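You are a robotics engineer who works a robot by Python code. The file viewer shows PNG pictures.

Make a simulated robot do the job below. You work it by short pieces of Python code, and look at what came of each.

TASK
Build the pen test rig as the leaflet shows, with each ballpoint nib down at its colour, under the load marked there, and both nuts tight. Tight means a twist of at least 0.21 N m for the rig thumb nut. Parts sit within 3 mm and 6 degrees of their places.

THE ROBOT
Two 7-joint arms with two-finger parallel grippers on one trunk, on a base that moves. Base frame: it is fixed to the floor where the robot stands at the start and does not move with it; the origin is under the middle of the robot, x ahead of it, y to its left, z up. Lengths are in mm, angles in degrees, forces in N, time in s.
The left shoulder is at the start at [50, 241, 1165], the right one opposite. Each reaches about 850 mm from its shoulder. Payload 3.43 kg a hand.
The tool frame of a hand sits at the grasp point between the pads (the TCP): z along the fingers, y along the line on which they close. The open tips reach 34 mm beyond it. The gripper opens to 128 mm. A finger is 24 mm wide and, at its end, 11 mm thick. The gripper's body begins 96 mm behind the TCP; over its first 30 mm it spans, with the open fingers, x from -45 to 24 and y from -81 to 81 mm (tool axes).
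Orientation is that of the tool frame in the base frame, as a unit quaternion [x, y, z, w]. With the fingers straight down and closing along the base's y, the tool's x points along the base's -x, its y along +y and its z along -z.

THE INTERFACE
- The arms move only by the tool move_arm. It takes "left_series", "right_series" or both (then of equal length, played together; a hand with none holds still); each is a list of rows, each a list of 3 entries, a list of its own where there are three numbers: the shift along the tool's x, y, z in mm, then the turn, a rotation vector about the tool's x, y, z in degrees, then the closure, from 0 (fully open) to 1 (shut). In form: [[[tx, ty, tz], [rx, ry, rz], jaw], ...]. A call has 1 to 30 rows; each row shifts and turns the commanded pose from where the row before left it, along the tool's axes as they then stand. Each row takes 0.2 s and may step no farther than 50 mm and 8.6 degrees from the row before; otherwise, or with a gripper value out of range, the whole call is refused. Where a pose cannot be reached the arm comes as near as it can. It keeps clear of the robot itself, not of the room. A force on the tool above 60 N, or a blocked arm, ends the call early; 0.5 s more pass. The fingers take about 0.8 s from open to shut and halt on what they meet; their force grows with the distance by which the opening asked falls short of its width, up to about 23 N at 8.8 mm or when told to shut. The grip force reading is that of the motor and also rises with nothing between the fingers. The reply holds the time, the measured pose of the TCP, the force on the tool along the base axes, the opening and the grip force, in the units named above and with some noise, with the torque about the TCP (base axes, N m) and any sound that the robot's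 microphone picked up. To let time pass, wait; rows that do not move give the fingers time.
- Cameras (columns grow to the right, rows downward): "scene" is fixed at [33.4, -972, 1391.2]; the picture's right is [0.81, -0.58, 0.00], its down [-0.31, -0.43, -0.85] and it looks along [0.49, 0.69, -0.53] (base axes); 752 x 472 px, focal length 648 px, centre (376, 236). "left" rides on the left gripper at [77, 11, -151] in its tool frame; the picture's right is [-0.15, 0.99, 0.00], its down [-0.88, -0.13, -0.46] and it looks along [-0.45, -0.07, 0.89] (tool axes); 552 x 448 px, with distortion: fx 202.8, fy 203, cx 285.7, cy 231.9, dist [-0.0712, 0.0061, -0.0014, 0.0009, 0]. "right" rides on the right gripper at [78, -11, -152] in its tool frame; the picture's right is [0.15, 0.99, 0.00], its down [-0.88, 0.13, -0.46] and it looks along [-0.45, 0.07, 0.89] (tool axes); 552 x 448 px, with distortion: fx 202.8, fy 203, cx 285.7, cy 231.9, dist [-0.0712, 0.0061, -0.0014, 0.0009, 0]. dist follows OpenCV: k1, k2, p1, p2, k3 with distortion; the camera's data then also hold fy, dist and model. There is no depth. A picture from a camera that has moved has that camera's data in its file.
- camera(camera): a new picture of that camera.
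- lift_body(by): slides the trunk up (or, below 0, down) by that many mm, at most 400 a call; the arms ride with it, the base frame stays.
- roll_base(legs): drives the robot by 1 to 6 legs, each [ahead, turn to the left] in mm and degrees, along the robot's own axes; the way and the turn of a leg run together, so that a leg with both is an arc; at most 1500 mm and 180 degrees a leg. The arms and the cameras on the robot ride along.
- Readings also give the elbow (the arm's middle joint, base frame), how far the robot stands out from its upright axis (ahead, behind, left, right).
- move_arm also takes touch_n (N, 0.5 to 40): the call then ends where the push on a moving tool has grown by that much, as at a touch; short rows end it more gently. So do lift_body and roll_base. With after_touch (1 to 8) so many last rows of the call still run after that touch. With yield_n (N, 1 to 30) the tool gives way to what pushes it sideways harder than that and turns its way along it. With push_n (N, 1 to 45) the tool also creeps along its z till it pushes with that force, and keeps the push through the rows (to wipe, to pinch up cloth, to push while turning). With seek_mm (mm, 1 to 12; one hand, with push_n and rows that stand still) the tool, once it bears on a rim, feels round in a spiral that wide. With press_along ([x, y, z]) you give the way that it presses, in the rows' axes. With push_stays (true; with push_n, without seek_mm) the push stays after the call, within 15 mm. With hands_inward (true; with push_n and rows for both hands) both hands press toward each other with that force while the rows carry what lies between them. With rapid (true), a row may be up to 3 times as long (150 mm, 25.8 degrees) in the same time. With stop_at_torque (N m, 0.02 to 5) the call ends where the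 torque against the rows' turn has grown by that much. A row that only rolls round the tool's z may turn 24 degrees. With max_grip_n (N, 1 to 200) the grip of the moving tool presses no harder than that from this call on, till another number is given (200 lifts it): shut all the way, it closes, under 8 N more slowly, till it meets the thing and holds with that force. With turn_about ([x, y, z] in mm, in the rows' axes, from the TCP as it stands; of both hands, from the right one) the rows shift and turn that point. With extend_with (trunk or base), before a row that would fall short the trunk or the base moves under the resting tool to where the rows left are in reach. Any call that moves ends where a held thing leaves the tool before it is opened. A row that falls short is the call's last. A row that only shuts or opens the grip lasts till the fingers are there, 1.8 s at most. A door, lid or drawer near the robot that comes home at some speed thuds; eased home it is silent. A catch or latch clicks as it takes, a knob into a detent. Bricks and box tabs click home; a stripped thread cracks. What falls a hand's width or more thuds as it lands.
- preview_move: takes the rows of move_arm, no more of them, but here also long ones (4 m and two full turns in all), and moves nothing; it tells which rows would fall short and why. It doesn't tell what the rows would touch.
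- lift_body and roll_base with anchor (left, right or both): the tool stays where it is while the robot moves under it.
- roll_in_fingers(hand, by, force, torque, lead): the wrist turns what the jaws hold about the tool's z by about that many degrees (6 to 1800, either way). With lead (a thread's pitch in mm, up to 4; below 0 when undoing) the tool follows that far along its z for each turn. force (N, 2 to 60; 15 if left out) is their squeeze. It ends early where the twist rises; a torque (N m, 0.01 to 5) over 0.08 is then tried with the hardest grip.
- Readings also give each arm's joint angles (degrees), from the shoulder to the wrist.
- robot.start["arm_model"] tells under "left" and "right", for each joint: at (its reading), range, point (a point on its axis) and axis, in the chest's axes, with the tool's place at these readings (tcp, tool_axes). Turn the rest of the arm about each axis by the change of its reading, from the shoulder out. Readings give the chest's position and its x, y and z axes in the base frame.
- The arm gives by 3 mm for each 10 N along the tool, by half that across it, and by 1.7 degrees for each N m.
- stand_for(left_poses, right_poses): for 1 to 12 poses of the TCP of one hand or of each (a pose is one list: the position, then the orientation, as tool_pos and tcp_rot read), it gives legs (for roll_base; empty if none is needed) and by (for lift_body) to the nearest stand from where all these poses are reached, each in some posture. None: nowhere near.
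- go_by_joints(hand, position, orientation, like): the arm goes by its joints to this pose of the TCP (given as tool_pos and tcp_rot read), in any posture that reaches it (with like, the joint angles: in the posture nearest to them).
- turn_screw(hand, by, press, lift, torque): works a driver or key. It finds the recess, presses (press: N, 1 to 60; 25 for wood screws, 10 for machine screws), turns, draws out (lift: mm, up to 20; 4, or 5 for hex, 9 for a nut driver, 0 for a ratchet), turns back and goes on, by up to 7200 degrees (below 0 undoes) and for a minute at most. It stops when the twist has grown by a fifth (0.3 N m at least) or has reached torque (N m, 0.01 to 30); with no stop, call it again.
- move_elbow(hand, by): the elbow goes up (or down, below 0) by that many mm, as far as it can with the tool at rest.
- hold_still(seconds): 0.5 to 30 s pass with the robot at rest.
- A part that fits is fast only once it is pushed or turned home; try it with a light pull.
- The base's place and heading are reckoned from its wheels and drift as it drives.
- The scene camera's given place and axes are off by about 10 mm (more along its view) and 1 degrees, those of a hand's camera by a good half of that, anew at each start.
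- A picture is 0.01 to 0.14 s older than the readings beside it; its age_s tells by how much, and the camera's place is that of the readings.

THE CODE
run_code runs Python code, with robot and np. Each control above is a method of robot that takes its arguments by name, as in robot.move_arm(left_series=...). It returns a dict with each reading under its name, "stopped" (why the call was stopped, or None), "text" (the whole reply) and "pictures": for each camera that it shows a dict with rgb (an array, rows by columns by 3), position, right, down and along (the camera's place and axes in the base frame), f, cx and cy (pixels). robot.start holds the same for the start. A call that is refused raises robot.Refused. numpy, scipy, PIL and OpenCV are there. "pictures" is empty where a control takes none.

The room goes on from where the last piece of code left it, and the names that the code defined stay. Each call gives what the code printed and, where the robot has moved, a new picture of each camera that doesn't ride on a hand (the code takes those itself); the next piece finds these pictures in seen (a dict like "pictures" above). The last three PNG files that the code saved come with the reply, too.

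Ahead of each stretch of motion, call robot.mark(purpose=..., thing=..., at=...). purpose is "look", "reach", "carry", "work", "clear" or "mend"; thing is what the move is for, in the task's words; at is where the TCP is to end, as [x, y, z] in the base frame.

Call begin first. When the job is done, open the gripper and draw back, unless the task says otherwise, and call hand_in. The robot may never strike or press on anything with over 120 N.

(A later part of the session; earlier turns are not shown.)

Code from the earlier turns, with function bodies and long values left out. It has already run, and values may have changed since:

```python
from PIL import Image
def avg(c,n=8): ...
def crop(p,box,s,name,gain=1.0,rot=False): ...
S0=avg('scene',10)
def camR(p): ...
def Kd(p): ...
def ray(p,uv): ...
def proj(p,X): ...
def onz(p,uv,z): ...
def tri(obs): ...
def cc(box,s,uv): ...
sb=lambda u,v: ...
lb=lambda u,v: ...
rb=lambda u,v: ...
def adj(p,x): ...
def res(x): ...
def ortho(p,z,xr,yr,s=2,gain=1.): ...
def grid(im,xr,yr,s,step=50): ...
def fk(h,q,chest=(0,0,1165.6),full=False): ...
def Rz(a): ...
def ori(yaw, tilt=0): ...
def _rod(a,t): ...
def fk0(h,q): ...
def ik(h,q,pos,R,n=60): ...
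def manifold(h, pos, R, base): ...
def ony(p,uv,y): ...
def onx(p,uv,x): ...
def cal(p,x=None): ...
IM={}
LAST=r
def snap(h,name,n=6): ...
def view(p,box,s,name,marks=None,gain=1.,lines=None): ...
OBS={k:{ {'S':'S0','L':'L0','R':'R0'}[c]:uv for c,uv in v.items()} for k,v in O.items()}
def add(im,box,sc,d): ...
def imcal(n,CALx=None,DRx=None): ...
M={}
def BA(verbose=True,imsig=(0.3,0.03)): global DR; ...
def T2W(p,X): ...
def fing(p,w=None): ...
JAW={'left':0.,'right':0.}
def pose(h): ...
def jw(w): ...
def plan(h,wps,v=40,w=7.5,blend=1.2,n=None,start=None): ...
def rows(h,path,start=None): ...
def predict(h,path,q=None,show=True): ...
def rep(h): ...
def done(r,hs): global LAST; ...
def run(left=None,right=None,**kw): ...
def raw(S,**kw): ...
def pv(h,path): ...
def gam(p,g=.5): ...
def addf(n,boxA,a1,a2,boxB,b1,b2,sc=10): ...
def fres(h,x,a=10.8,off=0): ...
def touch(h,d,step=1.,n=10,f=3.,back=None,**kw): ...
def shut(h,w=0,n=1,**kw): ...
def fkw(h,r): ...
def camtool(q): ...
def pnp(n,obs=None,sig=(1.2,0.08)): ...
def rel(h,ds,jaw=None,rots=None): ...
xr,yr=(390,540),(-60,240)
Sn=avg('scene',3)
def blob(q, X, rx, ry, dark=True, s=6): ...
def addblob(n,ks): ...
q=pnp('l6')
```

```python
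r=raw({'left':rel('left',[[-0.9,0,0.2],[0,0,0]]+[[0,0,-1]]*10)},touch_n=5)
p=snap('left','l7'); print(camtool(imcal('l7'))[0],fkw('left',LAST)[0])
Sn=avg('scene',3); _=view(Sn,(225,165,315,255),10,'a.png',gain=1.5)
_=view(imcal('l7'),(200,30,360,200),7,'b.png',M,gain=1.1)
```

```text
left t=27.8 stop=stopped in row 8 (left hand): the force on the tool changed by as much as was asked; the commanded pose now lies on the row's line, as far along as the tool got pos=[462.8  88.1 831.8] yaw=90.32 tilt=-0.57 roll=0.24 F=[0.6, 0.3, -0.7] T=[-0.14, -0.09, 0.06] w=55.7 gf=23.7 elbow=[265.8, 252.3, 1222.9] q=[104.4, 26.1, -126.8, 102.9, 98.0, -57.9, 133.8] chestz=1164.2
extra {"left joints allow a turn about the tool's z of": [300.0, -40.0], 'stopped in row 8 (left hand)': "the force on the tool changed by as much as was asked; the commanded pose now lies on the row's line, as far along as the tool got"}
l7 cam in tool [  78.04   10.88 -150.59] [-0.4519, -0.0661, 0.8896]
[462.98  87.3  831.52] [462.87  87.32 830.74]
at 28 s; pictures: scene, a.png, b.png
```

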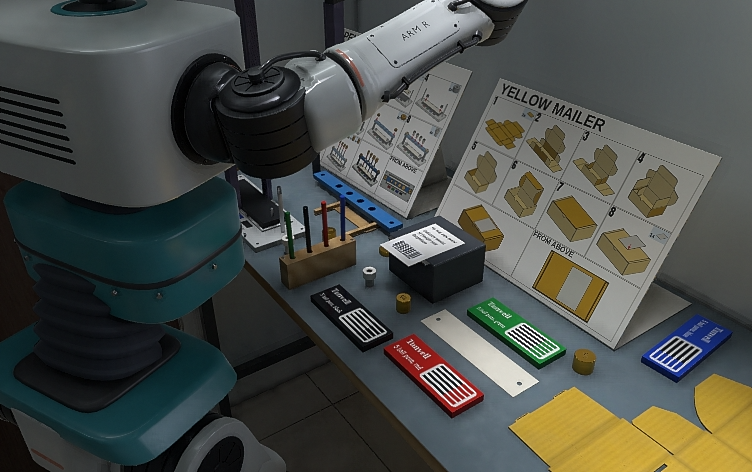

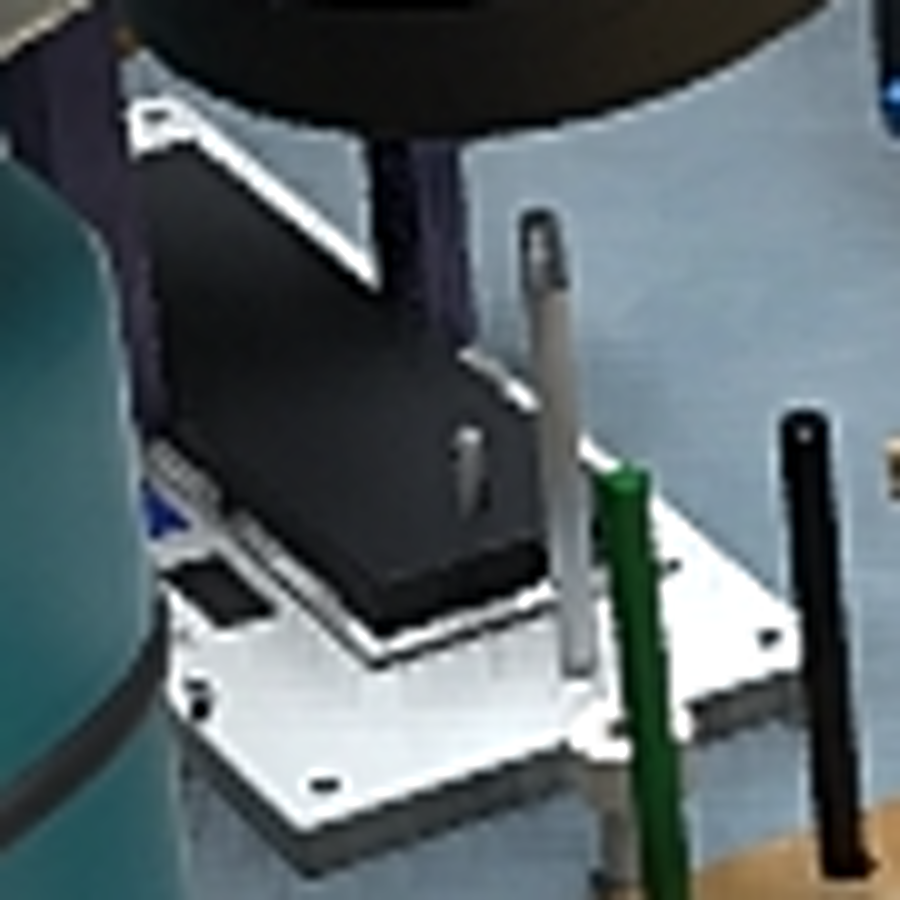

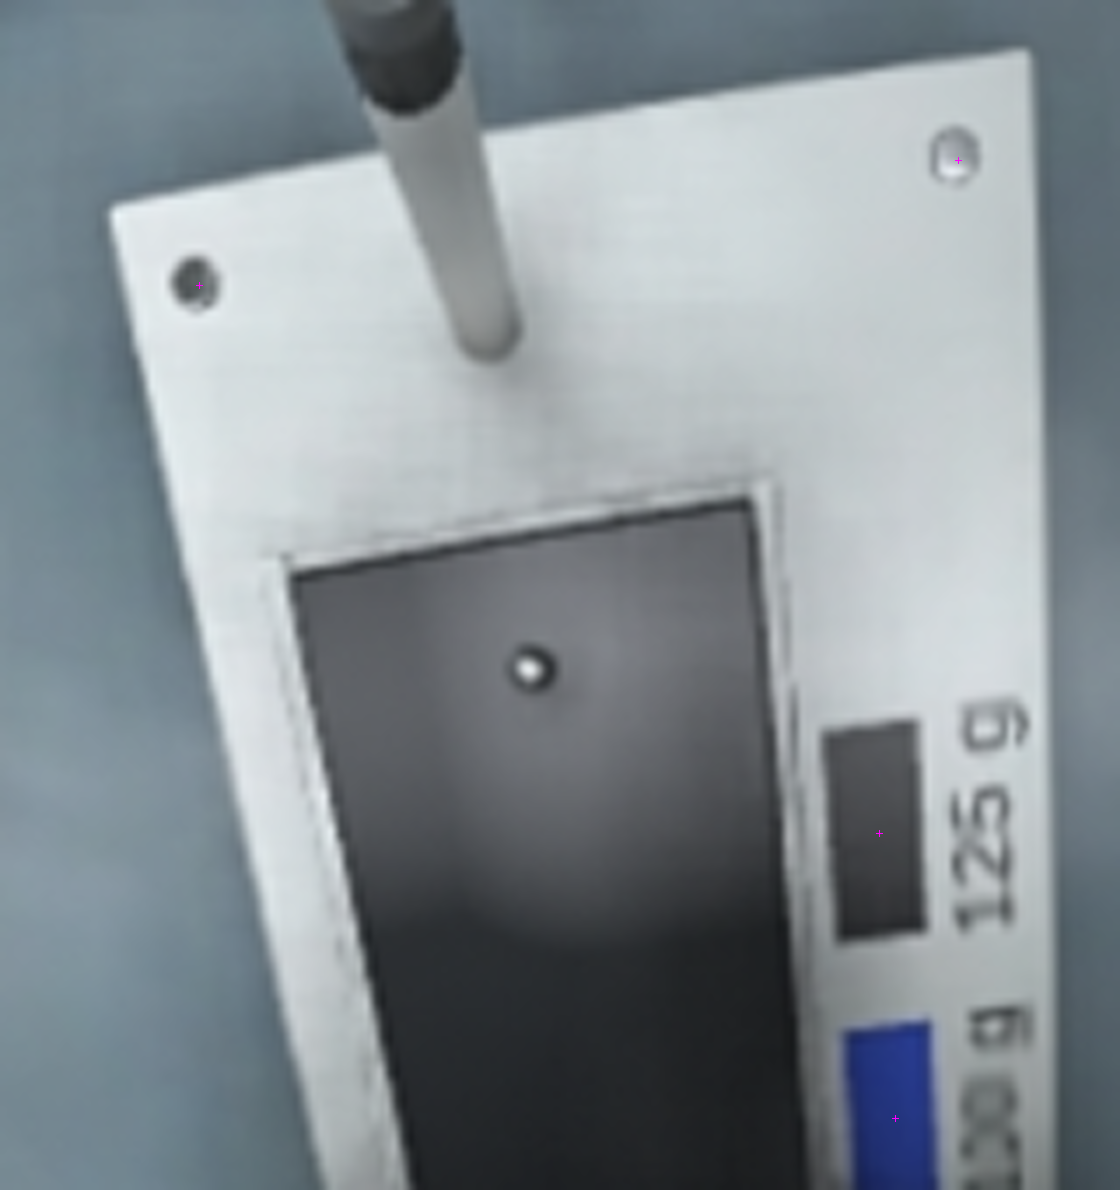

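```python
robot.mark(purpose='work',thing='platen, press it home',at=[462.6,88.5,828])
r=raw({'left':rel('left',[[-0.1,0.5,0],[-0.1,0.6,0],[0,0,0],[0,0,0],[0,0,0]])},push_n=6)
p=snap('left','l8'); print(camtool(imcal('l8'))[0],fkw('left',LAST)[0])
Sn=avg('scene',3); _=view(Sn,(225,165,315,255),10,'a.png',gain=1.5)
_=view(imcal('l8'),(200,30,360,200),7,'b.png',M,gain=1.1)
```

```text
left t=28.9 stop=None pos=[462.8  88.2 831.5] yaw=90.16 tilt=-0.24 roll=0.08 F=[-1.6, -1.8, 5.3] T=[-0.24, -0.15, -0.02] w=55.7 gf=22.5 elbow=[265.8, 252.3, 1222.9] q=[104.4, 26.1, -126.9, 103.1, 97.5, -57.7, 134.1] chestz=1164.2
extra {"left joints allow a turn about the tool's z of": [300.0, -40.0]}
l8 cam in tool [  77.91   10.43 -151.26] [-0.4502, -0.0668, 0.8905]
[463.54  87.24 831.75] [462.98  87.42 830.3 ]
at 29 s; pictures: scene, a.png, b.png
```

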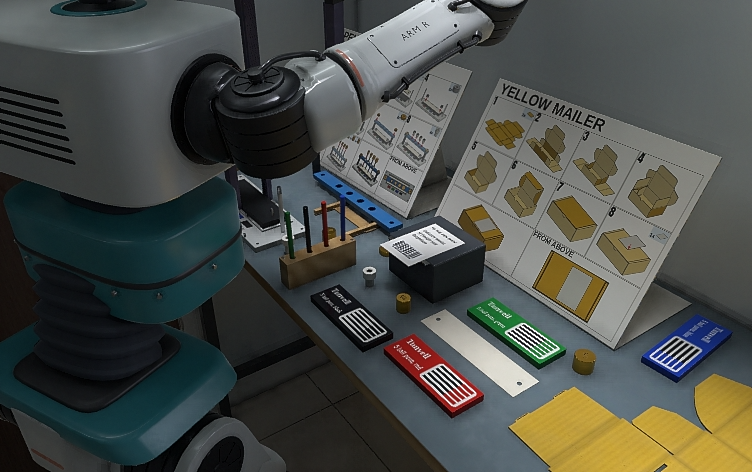

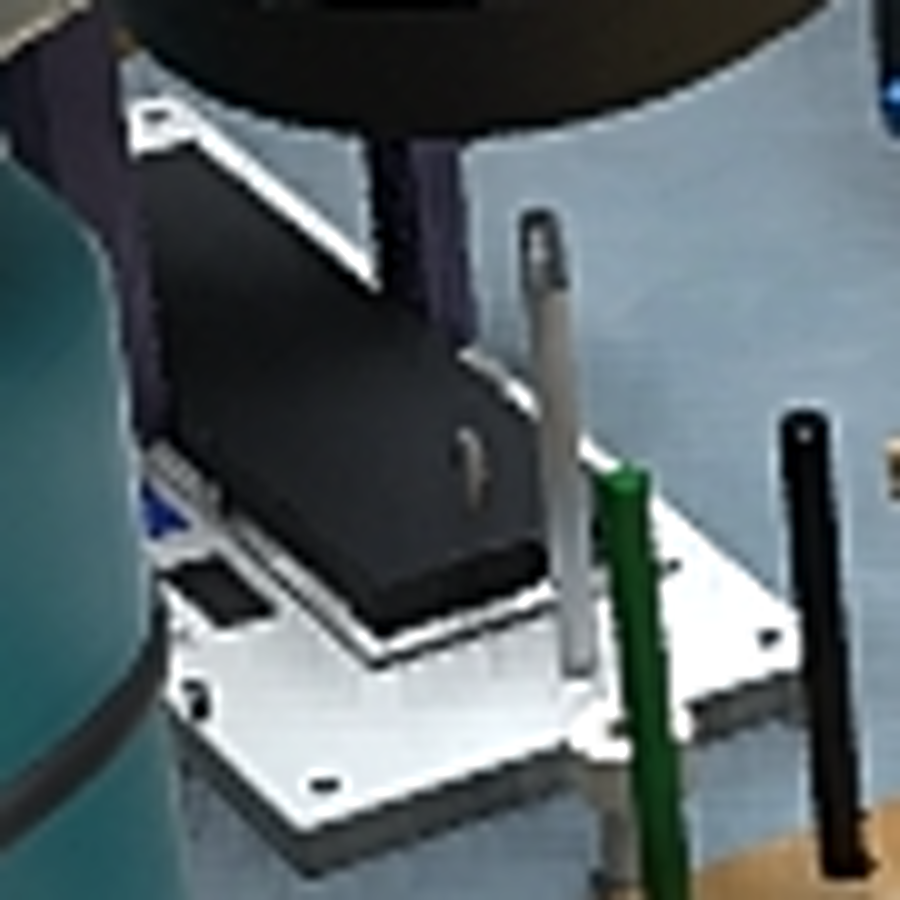

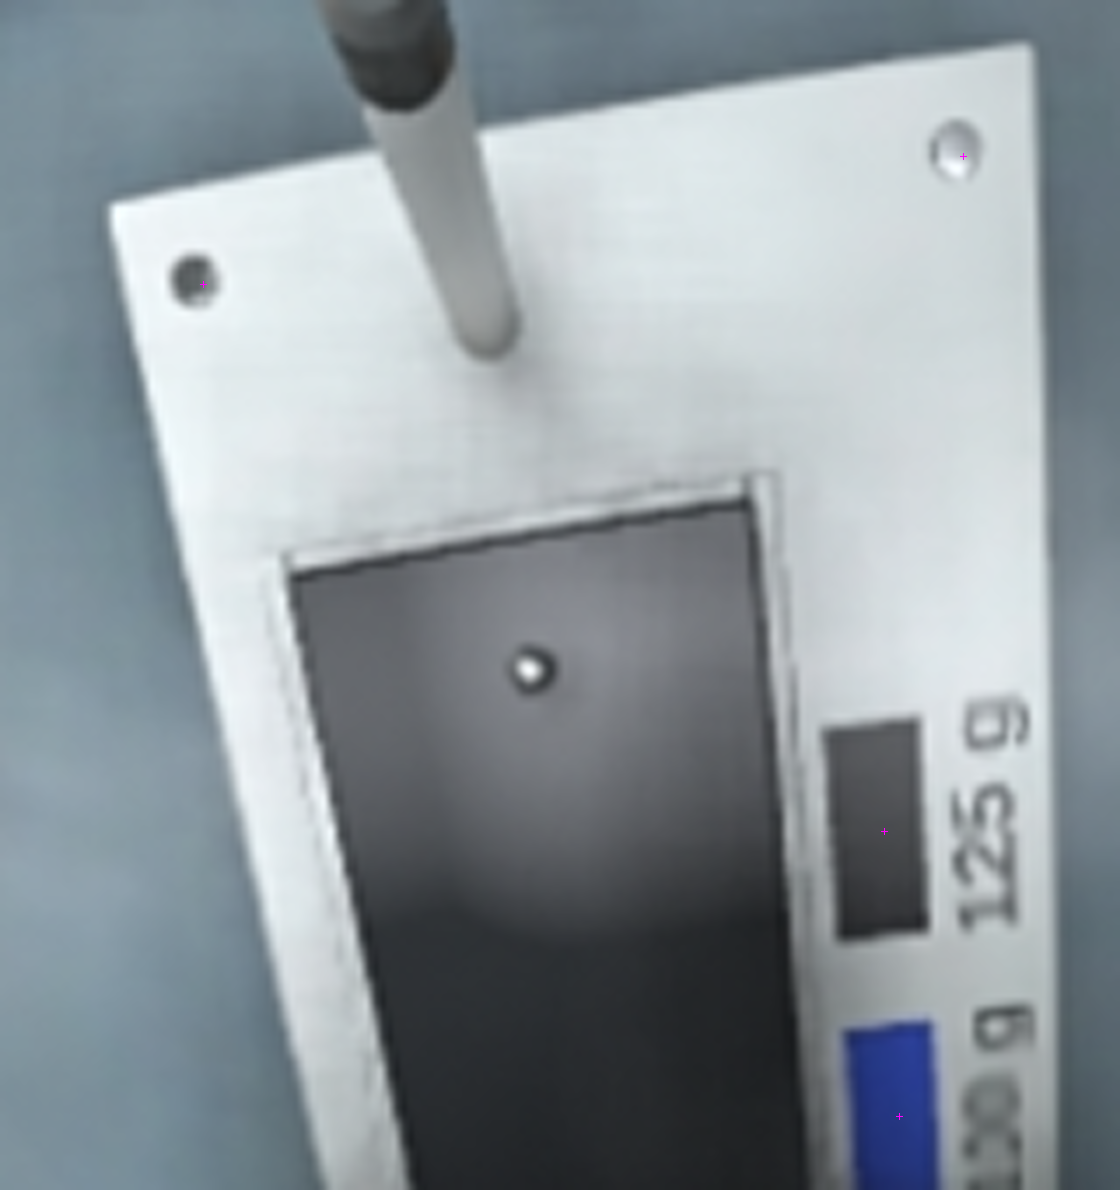

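```python
r=raw({'left':rel('left',[[-0.7,0,0],[-0.7,0,0],[0,0,0],[0,0,0],[0,0,0]])},push_n=5)
p=snap('left','l9'); print(camtool(imcal('l9'))[0],fkw('left',LAST)[0])
Sn=avg('scene',3); _=view(Sn,(225,165,315,255),10,'a.png',gain=1.5)
_=view(imcal('l9'),(200,30,360,200),7,'b.png',M,gain=1.1)
```

```text
left t=30.1 stop=None pos=[462.5  88.4 831.5] yaw=90.32 tilt=-0.32 roll=0.00 F=[2.4, -2.2, 1.9] T=[-0.24, -0.18, 0.06] w=55.7 gf=23.0 elbow=[267.1, 251.2, 1225.4] q=[104.5, 26.2, -126.9, 103.4, 97.4, -57.7, 134.4] chestz=1164.2
extra {"left joints allow a turn about the tool's z of": [300.0, -40.0]}
l9 cam in tool [  78.2    10.44 -151.16] [-0.4517, -0.0666, 0.8898]
[463.21  87.41 831.78] [462.3   87.08 830.6 ]
at 30 s; pictures: scene, a.png, b.png
```

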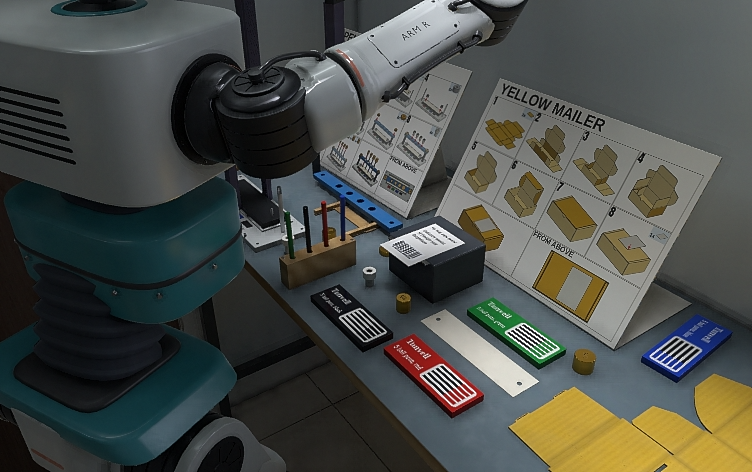

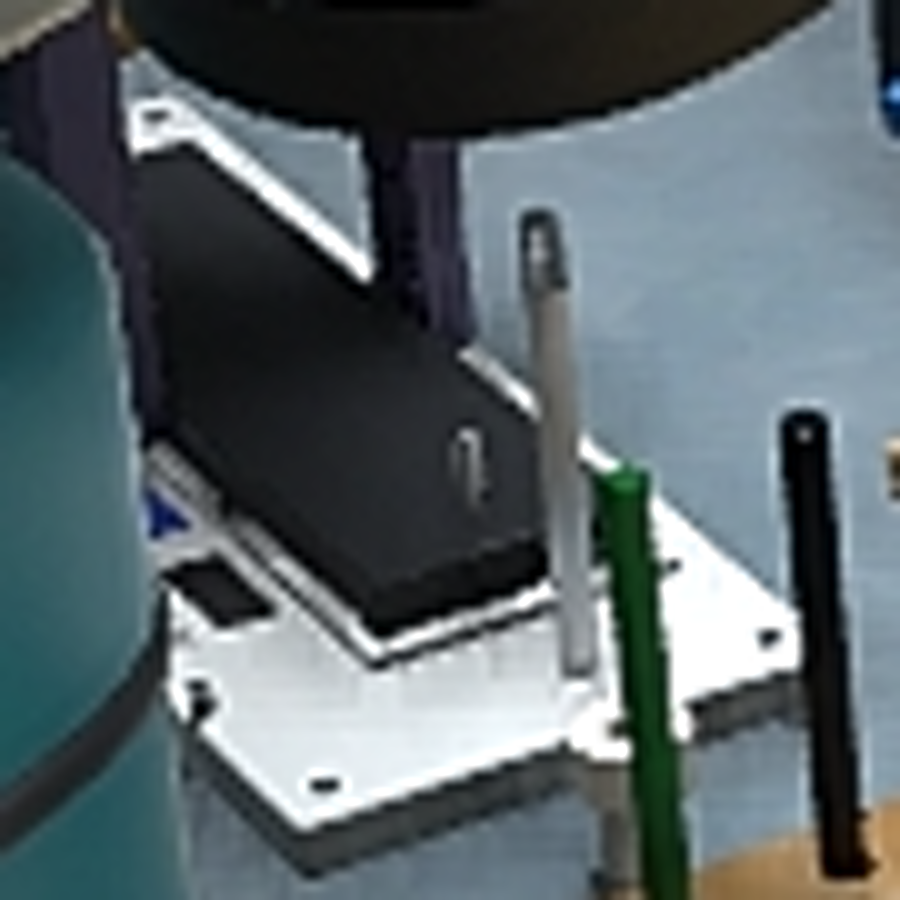

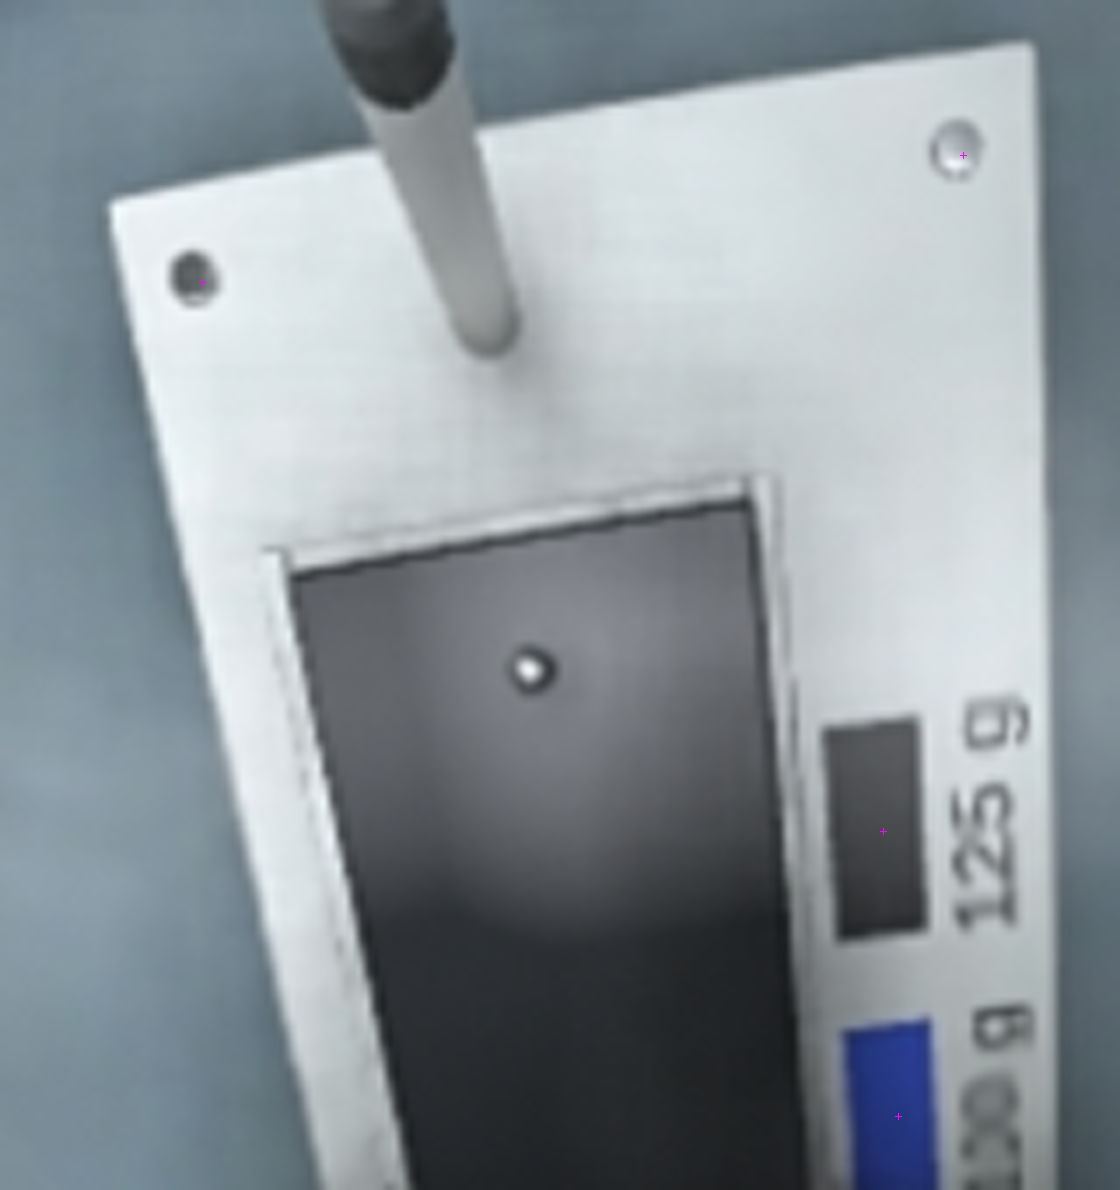

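```python
Sn=avg('scene',8); Sn['hand']='scene'; IM['S1']=Sn
add('l9',(200,30),7,dict(scr_BR=(194,278),scr_FR=(956,149),black=(877,829)))
q=pnp('l9'); print(camtool(q))
sq=pnp('S0',sig=(5,.3)); sq['rgb']=Sn['rgb']
print('corner',tri([(sq,cc((225,165),10,(380,587))),(q,cc((200,30),7,(750,499)))]))
print('rim corner',tri([(sq,cc((225,165),10,(378,657))),(q,cc((200,30),7,(777,474)))]))
print('screw',tri([(sq,cc((225,165),10,(323,785))),(q,cc((200,30),7,(956,149)))]))
print('pin',tri([(sq,cc((225,165),10,(467,430))),(q,cc((200,30),7,(530,668)))]))
xr,yr=(420,505),(-30,60)
Image.fromarray(np.hstack([grid(ortho(qq,792.5,xr,yr,8,1.),xr,yr,8,10) for qq in (q,pnp('l2'))])).save('a.png')
_=view(sq,(225,165,315,255),10,'b.png',gain=1.1)
```

```text
l9 corr [-0.82  0.42 -0.45  0.01  0.01 -0.02] rms 0.1
(array([462.4 ,  87.85, 831.34]), array([[ 0., -1.,  0.],
       [-1., -0., -0.],
       [ 0., -0., -1.]]))
S0 corr [-0.37 -0.48  0.4   0.02 -0.01  0.03] rms 0.26
corner (array([435.62, -13.07, 803.29]), [[-0.2, 0.0], [-0.4, -0.1]])
rim corner (array([431.43, -16.85, 791.52]), [[-0.5, 0.0], [-1.0, -0.3]])
screw (array([406.22, -47.91, 788.59]), [[0.1, -0.0], [0.2, 0.1]])
pin (array([462.77,   1.83, 820.95]), [[-0.1, 0.0], [-0.3, -0.1]])
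l2 corr [ 0.05 -0.54  0.3   0.02  0.01 -0.03] rms 0.13
at 30 s; pictures: a.png, b.png
```

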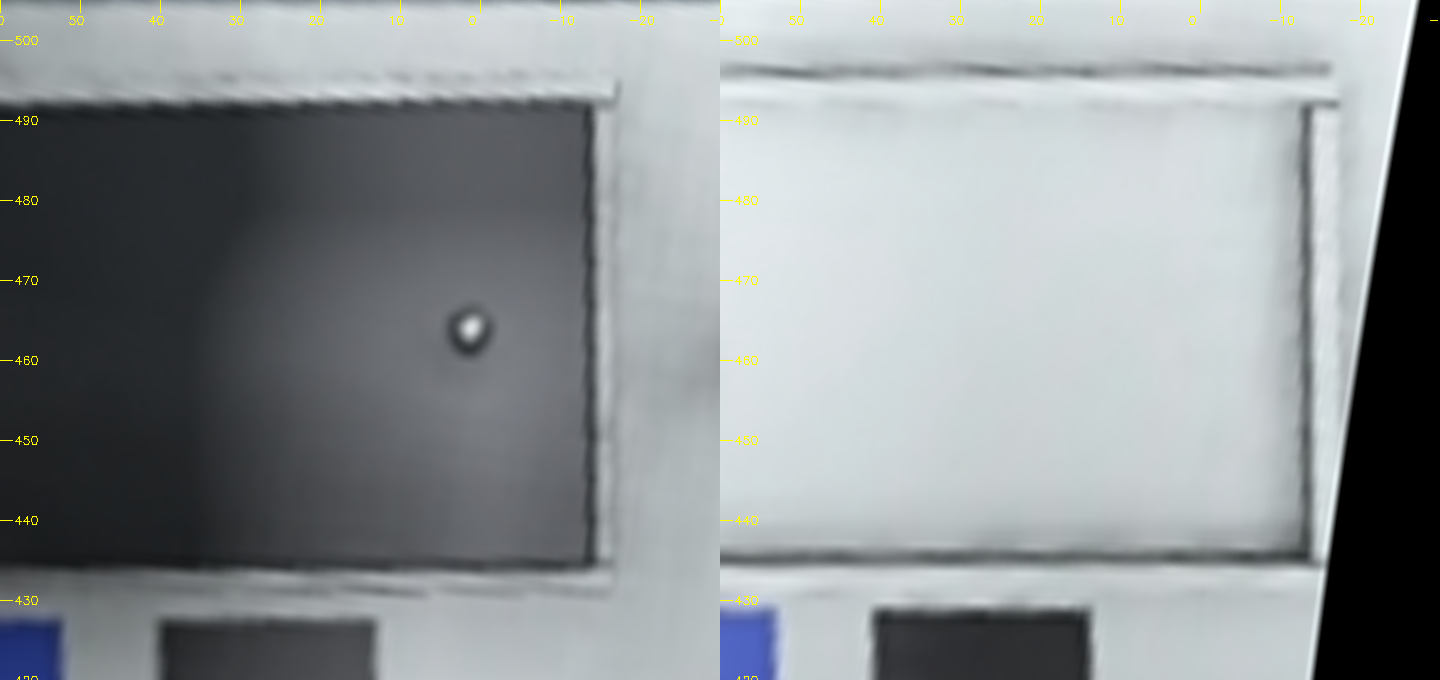

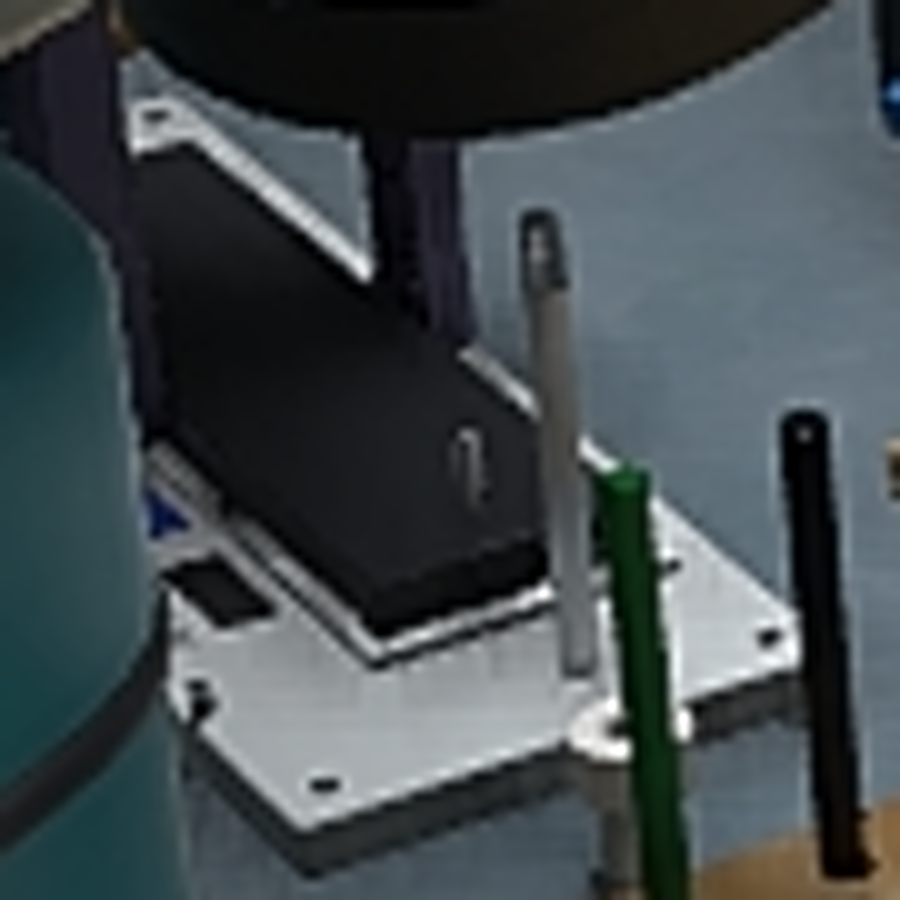

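```python
r=raw({'left':rel('left',[[0,0,0]]*2)},push_n=8,seek_mm=3)
p=snap('left','l10'); print(camtool(imcal('l10'))[0],fkw('left',LAST)[0])
Sn=avg('scene',3); _=view(Sn,(225,165,315,255),10,'a.png',gain=1.2)
_=view(imcal('l10'),(200,30,360,200),7,'b.png',M,gain=1.1)
```

```text
left t=36.9 stop=stopped in row 2 (left hand): it sank and bears again, or is held from two sides; the commanded pose is now the measured one pos=[462.1  88.6 829. ] yaw=90.32 tilt=0.08 roll=-0.08 F=[1.8, -1.2, 0.2] T=[-0.01, -0.02, 0.02] w=55.7 gf=23.2 elbow=[264.6, 254.9, 1222.8] q=[104.0, 26.2, -126.5, 103.3, 96.5, -58.3, 135.0] chestz=1164.1
extra {"left joints allow a turn about the tool's z of": [300.0, -40.0], 'the left tool went since the first touch': [0.0, 0.9, -1.1], 'stopped in row 2 (left hand)': 'it sank and bears again, or is held from two sides; the commanded pose is now the measured one'}
l10 cam in tool [  77.12   10.92 -152.32] [-0.4541, -0.0642, 0.8886]
[461.89  89.09 830.62] [462.42  88.42 829.15]
at 37 s; pictures: scene, a.png, b.png
```

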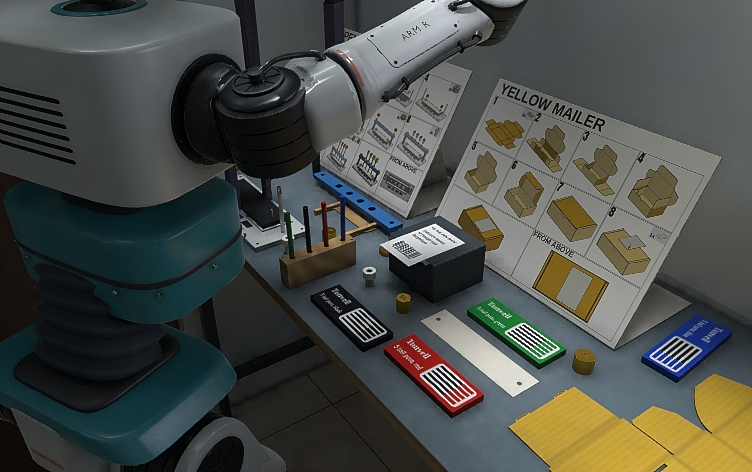

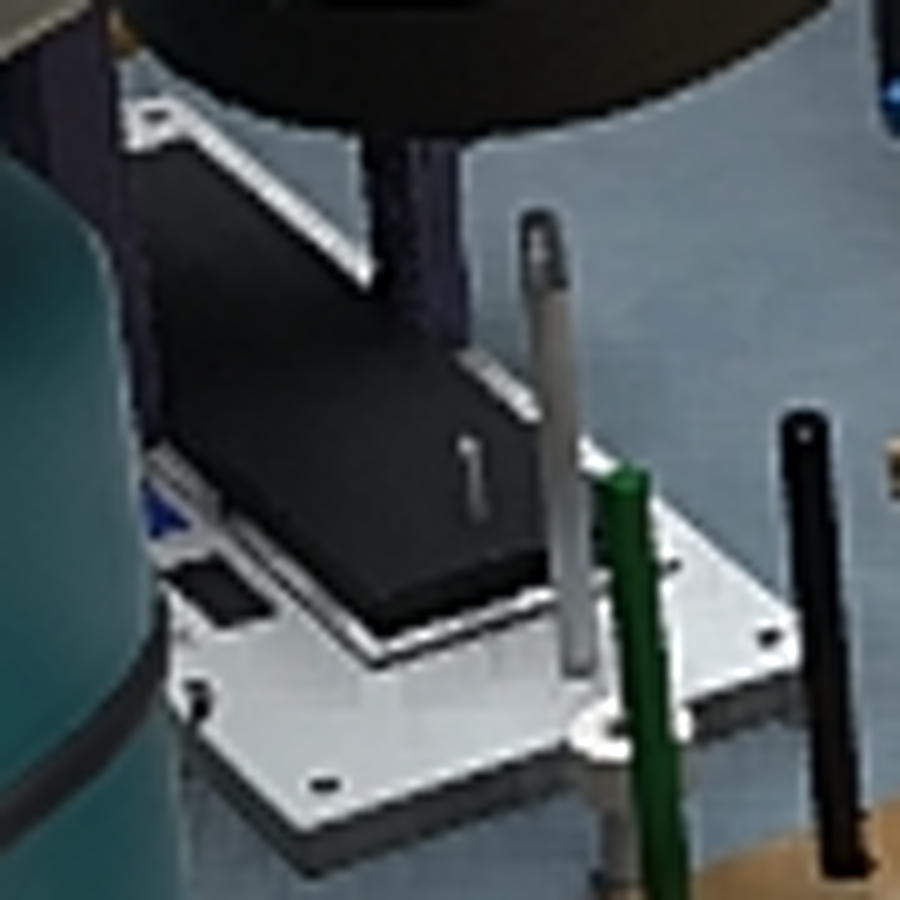

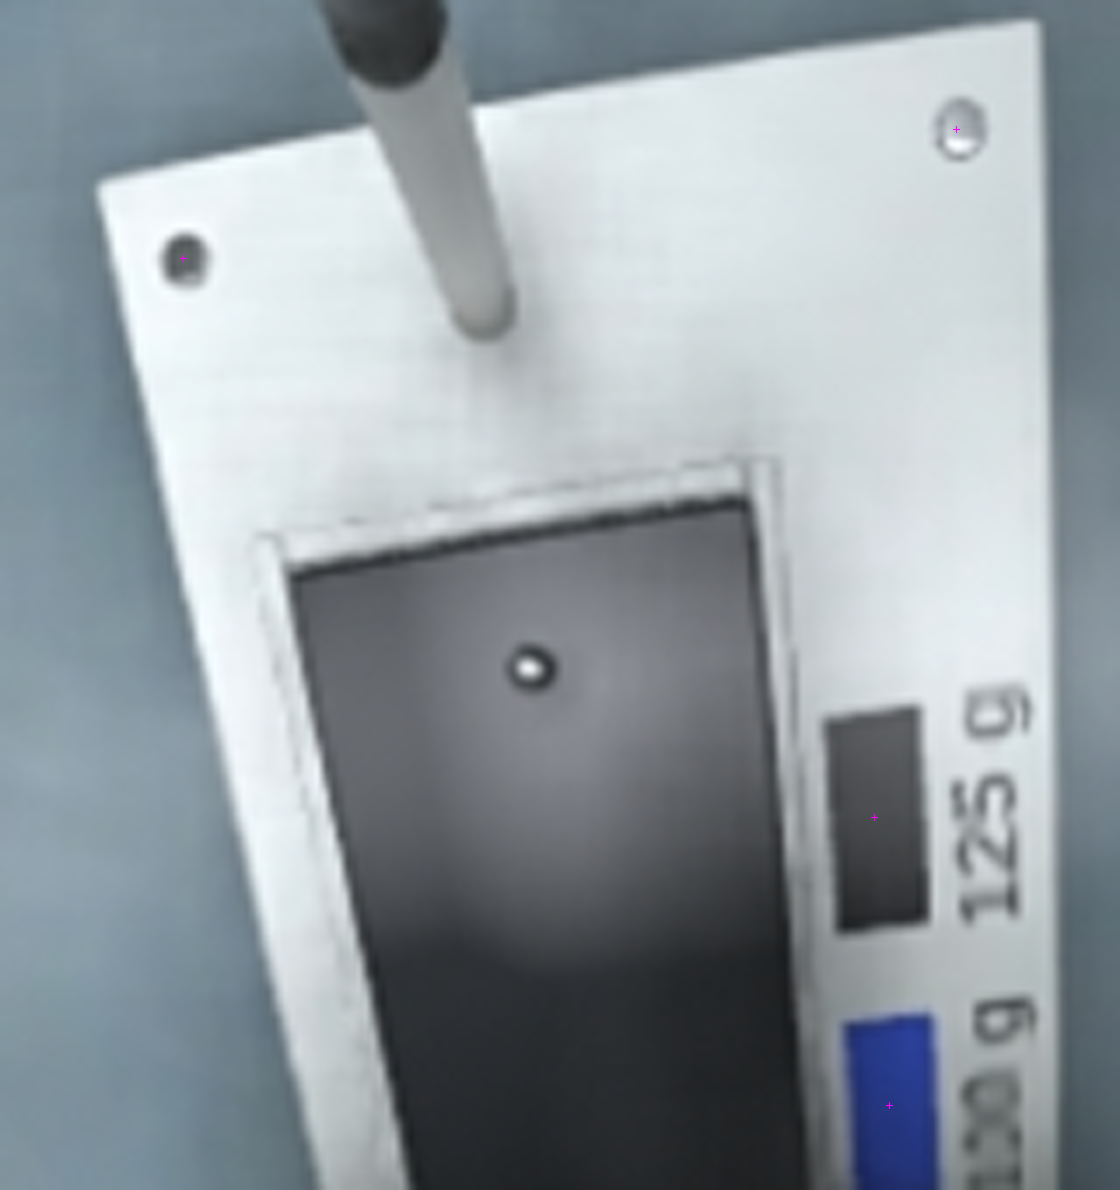

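```python
ZT=777.5
def cyl(c,r,z0,z1): 
    a=np.linspace(0,2*np.pi,12,endpoint=False); zs=np.linspace(z0,z1,max(2,int((z1-z0)/5)+1))
    return np.array([[c[0]+r*np.cos(t),c[1]+r*np.sin(t),z] for t in a for z in zs]+[[c[0],c[1],z1]])
def box(x0,x1,y0,y1,z0,z1,st=5):
    g=np.array(np.meshgrid(*[np.linspace(a,b,max(2,int((b-a)/st)+1)) for a,b in ((x0,x1),(y0,y1),(z0,z1))])).reshape(3,-1).T
    return g[(g[:,2]>z1-.01)|(g[:,0]<x0+.01)|(g[:,0]>x1-.01)|(g[:,1]<y0+.01)|(g[:,1]>y1-.01)]
def sheet(a,b,up):
    return np.array([np.array(a)*(1-s)+np.array(b)*s+np.array(up)*t for s in np.linspace(0,1,70) for t in np.linspace(0,1,50)])
l1q=pnp('l1'); l2q=pnp('l2')
print('leaflet',onz(l1q,cc((0,0),3.5,(1017,877)),ZT),onz(l1q,cc((0,0),3.5,(445,378)),ZT),onz(l1q,cc((0,0),3.5,(347,318)),ZT))
print('top right',tri([(imcal('S0'),(943/2,144/2)),(imcal('La'),(204/2,521/2))]))
print('table edge',onz(l1q,cc((0,0),3.5,(1462,645)),ZT),onz(l1q,cc((0,0),3.5,(1010,965)),ZT))
o,v=ray(imcal('S0'),(716/2,30/2)); o2,v2=ray(imcal('L0'),(690/2,512/2)); t=np.linalg.solve(np.array([v[:2],-v2[:2]]).T,(o2-o)[:2]); print('room corner',o+t[0]*v,o2+t[1]*v2)
print('frame edge',[ony(imcal(n),uv,380) for n,uv in (('La',(1100/2,360/2)),('La',(690/2,280/2)),('l1',(1340/2.5,740/2.5)),('l1',(1010/2.5,497/2.5)),('S0',(352/2,330/2)),('Ra',(1100/2,740/2)))])
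Image.fromarray(view(S0,(410,295,550,405),9,None)).save('a.png')
pr=plan('right',[([500,-400,1060],ori(60),90),([546,-476,900],ori(90),62)]); predict('right',pr); pv('right',pr)
pr2=plan('right',[([500,-400,1060],ori(60),90),([546,-476,900],ori(90),62),([546,-476,812],None,None),([546,-476,990],None,None),([470,20,990],None,None),([463,87,860],None,None)]); predict('right',pr2)
```

```text
l1 corr [ 0.45 -0.78 -0.35 -0.01 -0.02 -0.  ] rms 0.14
l2 corr [ 0.05 -0.54  0.3   0.02  0.01 -0.03] rms 0.13
leaflet [675.05 304.15 777.5 ] [ 690.39 -120.69  777.5 ] [ 703.62 -175.3   777.5 ]
top right (array([ 838.76, -112.5 , 1037.78]), [[0.1, -0.2], [0.1, -0.1]])
table edge [374.76 365.08 777.5 ] [729.28 356.34 777.5 ]
room corner [ 936.79  419.31 1031.74] [936.79 419.31 769.33]
frame edge [array([ 409.51,  380.  , 1306.9 ]), array([412.95, 380.  , 835.47]), array([ 420.07,  380.  , 1055.86]), array([409.72, 380.  , 770.94]), array([410.15, 380.  , 777.77]), array([ 398.97,  380.  , 1140.41])]
right elbow end [ 372. -706. 1222.] ymax -414.0 zmin 1155.0 q end [  49.  108.  -63.  135.  -90.   73. -213.] margin [ 67.  39.  84.   3.  74.  -5. -41.]
preview right hand would fall short: row 9, 10, 11, 12 (row 9: joint 7 at its end (1 is at the shoulder); short by 38.0 mm and 6.0 degrees; another posture of the arm reaches the last pose; with extend_with the robot looks for a place from which the rows are in reach)
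right elbow end [ 501. -210. 1068.] ymax -210.0 zmin 1068.0 q end [  70.  -12.  -77.   66. -115.   97. -169.] margin [ 67.  11.  70.   3.  49.  -5. -43.]
at 37 s; pictures: scene, a.png
```

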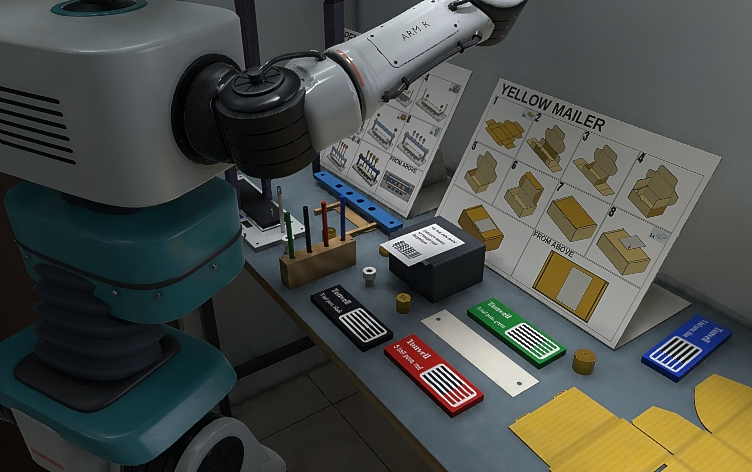

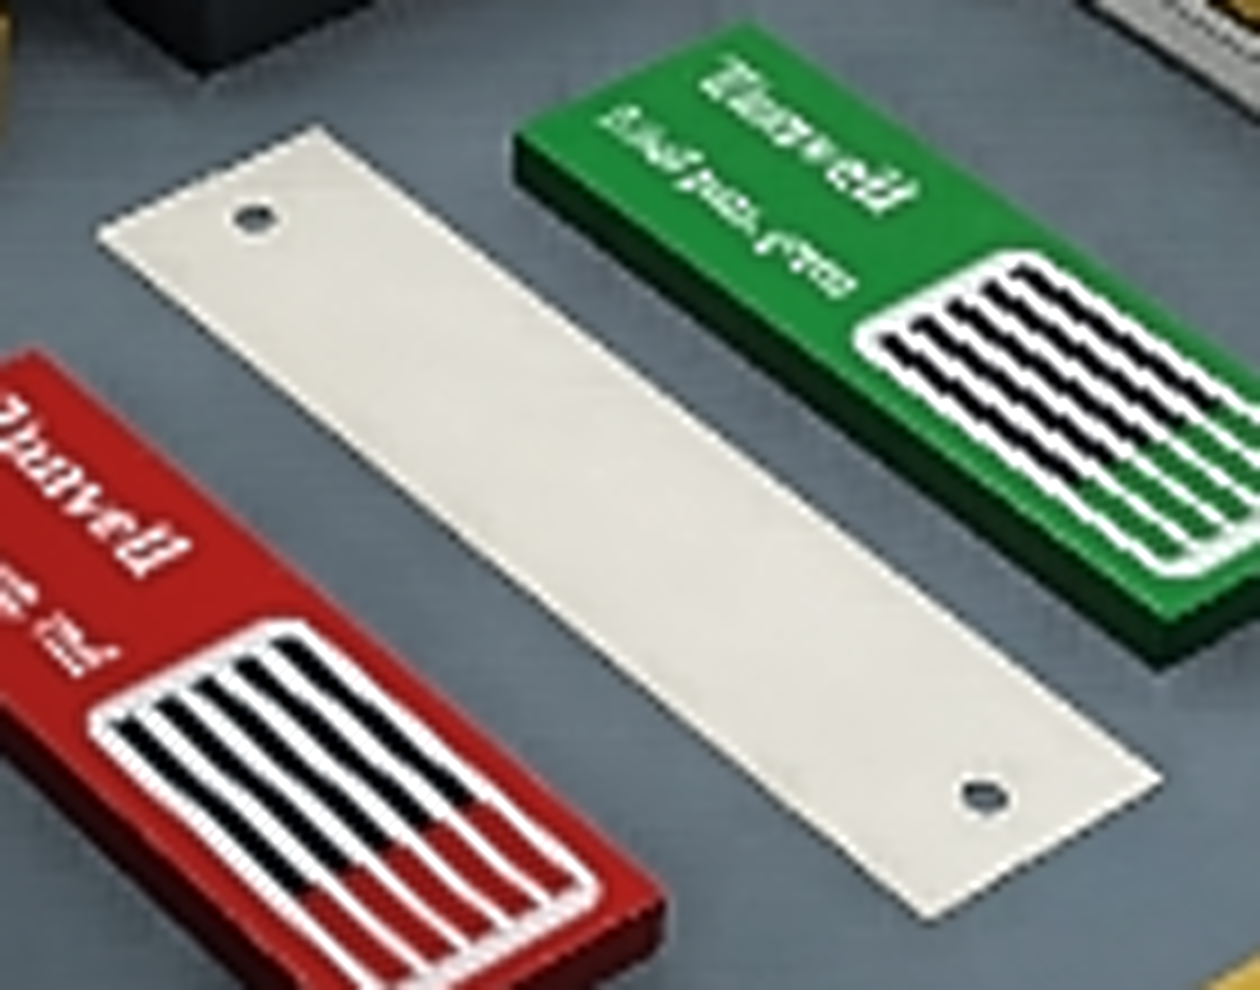

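```python
pr=plan('right',[([500,-300,1040],ori(-25),90),([546,-476,890],ori(-90),60)]); predict('right',pr); pv('right',pr)
pr2=plan('right',[([500,-300,1040],ori(-25),90),([546,-476,890],ori(-90),60),([546,-476,812],None,None),([546,-476,960],None,None),([500,20,960],None,None),([463,87,860],None,None)]); predict('right',pr2)
p0,_=pose('left')
pl=plan('left',[(p0+[0,0,0.01],None,72,0.005),(p0+[0,0,70],None,None,30),([540,255,1080],ori(35),50)]); predict('left',pl); pv('left',pl); print(len(pl),len(pr))
for x in pl[:6]: print(x[0],x[2])
```

```text
right elbow end [ 369. -712. 1185.] ymax -410.0 zmin 1165.0 q end [ 72. 105. -84. 135. -95.  79. -33.] margin [66. 42. 63.  3. 69.  0. 95.]
preview every row is in reach
right elbow end [ 513. -209. 1103.] ymax -209.0 zmin 1103.0 q end [  78.  -11.  -88.   66. -103.   90.   13.] margin [66. 12. 54.  3. 59.  0. 95.]
left elbow end [ 241.  250. 1282.] ymax 269.0 zmin 1222.0 q end [ 116.   28. -111.   61.  114.  -95.   38.] margin [54. 49. 20. 38. 50. 20. 37.]
preview every row is in reach
13 17
[462.1  88.6 829. ] 0.88263657172183
[462.1   88.6  829.01] 0.6101628578759161
[462.1   88.6  841.19] 0.44510242879135714
[462.1   88.6  870.18] 0.4375
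[463.97  92.6  899.  ] 0.4416283976342468
[472.93 111.73 924.16] 0.46138875371719074
at 37 s; pictures: scene
```

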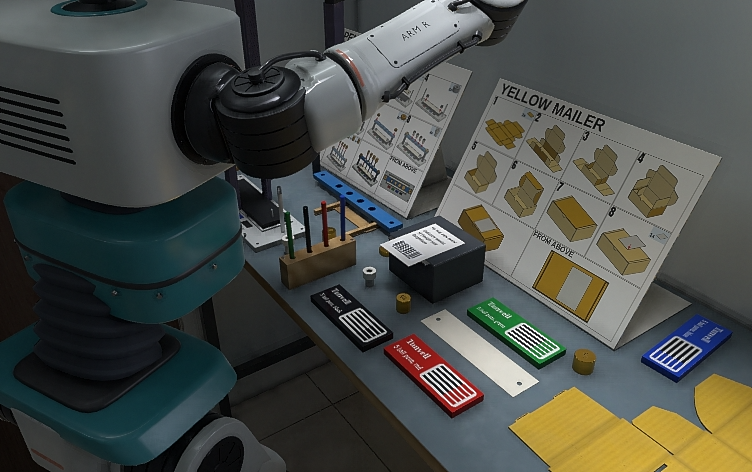

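```python
def release(h,w,wps,**kw):
    JAW[h]=jw(w); pa=plan(h,wps,**kw); predict(h,pa)
    return raw({h:[[[0,0,0],[0,0,0],jw(w)]]+rows(h,pa)})
robot.mark(purpose='clear',thing='platen',at=[540,255,1080])
release('left',70,[(p0+[0,0,70],None,None,30),([540,255,1080],ori(35),50)])
robot.mark(purpose='reach',thing='paper strip',at=[546,-476,811])
run(right=pr)
snap('left','l11'); snap('right','r1')
_=view(imcal('l11'),(60,20,400,260),4,'a.png',M); _=view(imcal('r1'),(0,0,552,300),2.7,'b.png',M)
```

```text
left elbow end [ 241.  250. 1282.] ymax 269.0 zmin 1228.0 q end [ 116.   28. -111.   61.  113.  -95.   38.] margin [54. 50. 21. 38. 50. 20. 37.]
left t=40.2 stop=None pos=[ 540.3  254.2 1081. ] yaw=34.91 tilt=-0.29 roll=-0.15 F=[1.0, 0.4, 0.2] T=[-0.02, 0.0, -0.01] w=50.4 gf=0.1 elbow=[241.2, 250.4, 1279.8] q=[115.2, 28.5, -108.7, 60.3, 112.3, -95.9, 37.7] chestz=1164.3
extra {"left joints allow a turn about the tool's z of": [210.0, -140.0]}
right t=44.5 stop=None pos=[ 545.7 -476.8  888.9] yaw=-90.32 tilt=0.08 roll=-0.08 F=[-0.1, 0.0, -0.3] T=[0.05, 0.02, 0.01] w=60.2 gf=0.1 elbow=[362.2, -716.3, 1156.6] q=[92.3, 105.7, -100.8, 135.1, -96.5, 84.4, -33.4] chestz=1162.9
extra {"right joints allow a turn about the tool's z of": [200.0, -130.0]}
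l11 cam in tool [  78.1    12.26 -151.12] [-0.4517, -0.0663, 0.8898]
r1 cam in tool [  77.22  -11.15 -153.59] [-0.4483, 0.0679, 0.8913]
at 44 s; pictures: scene, a.png, b.png
```

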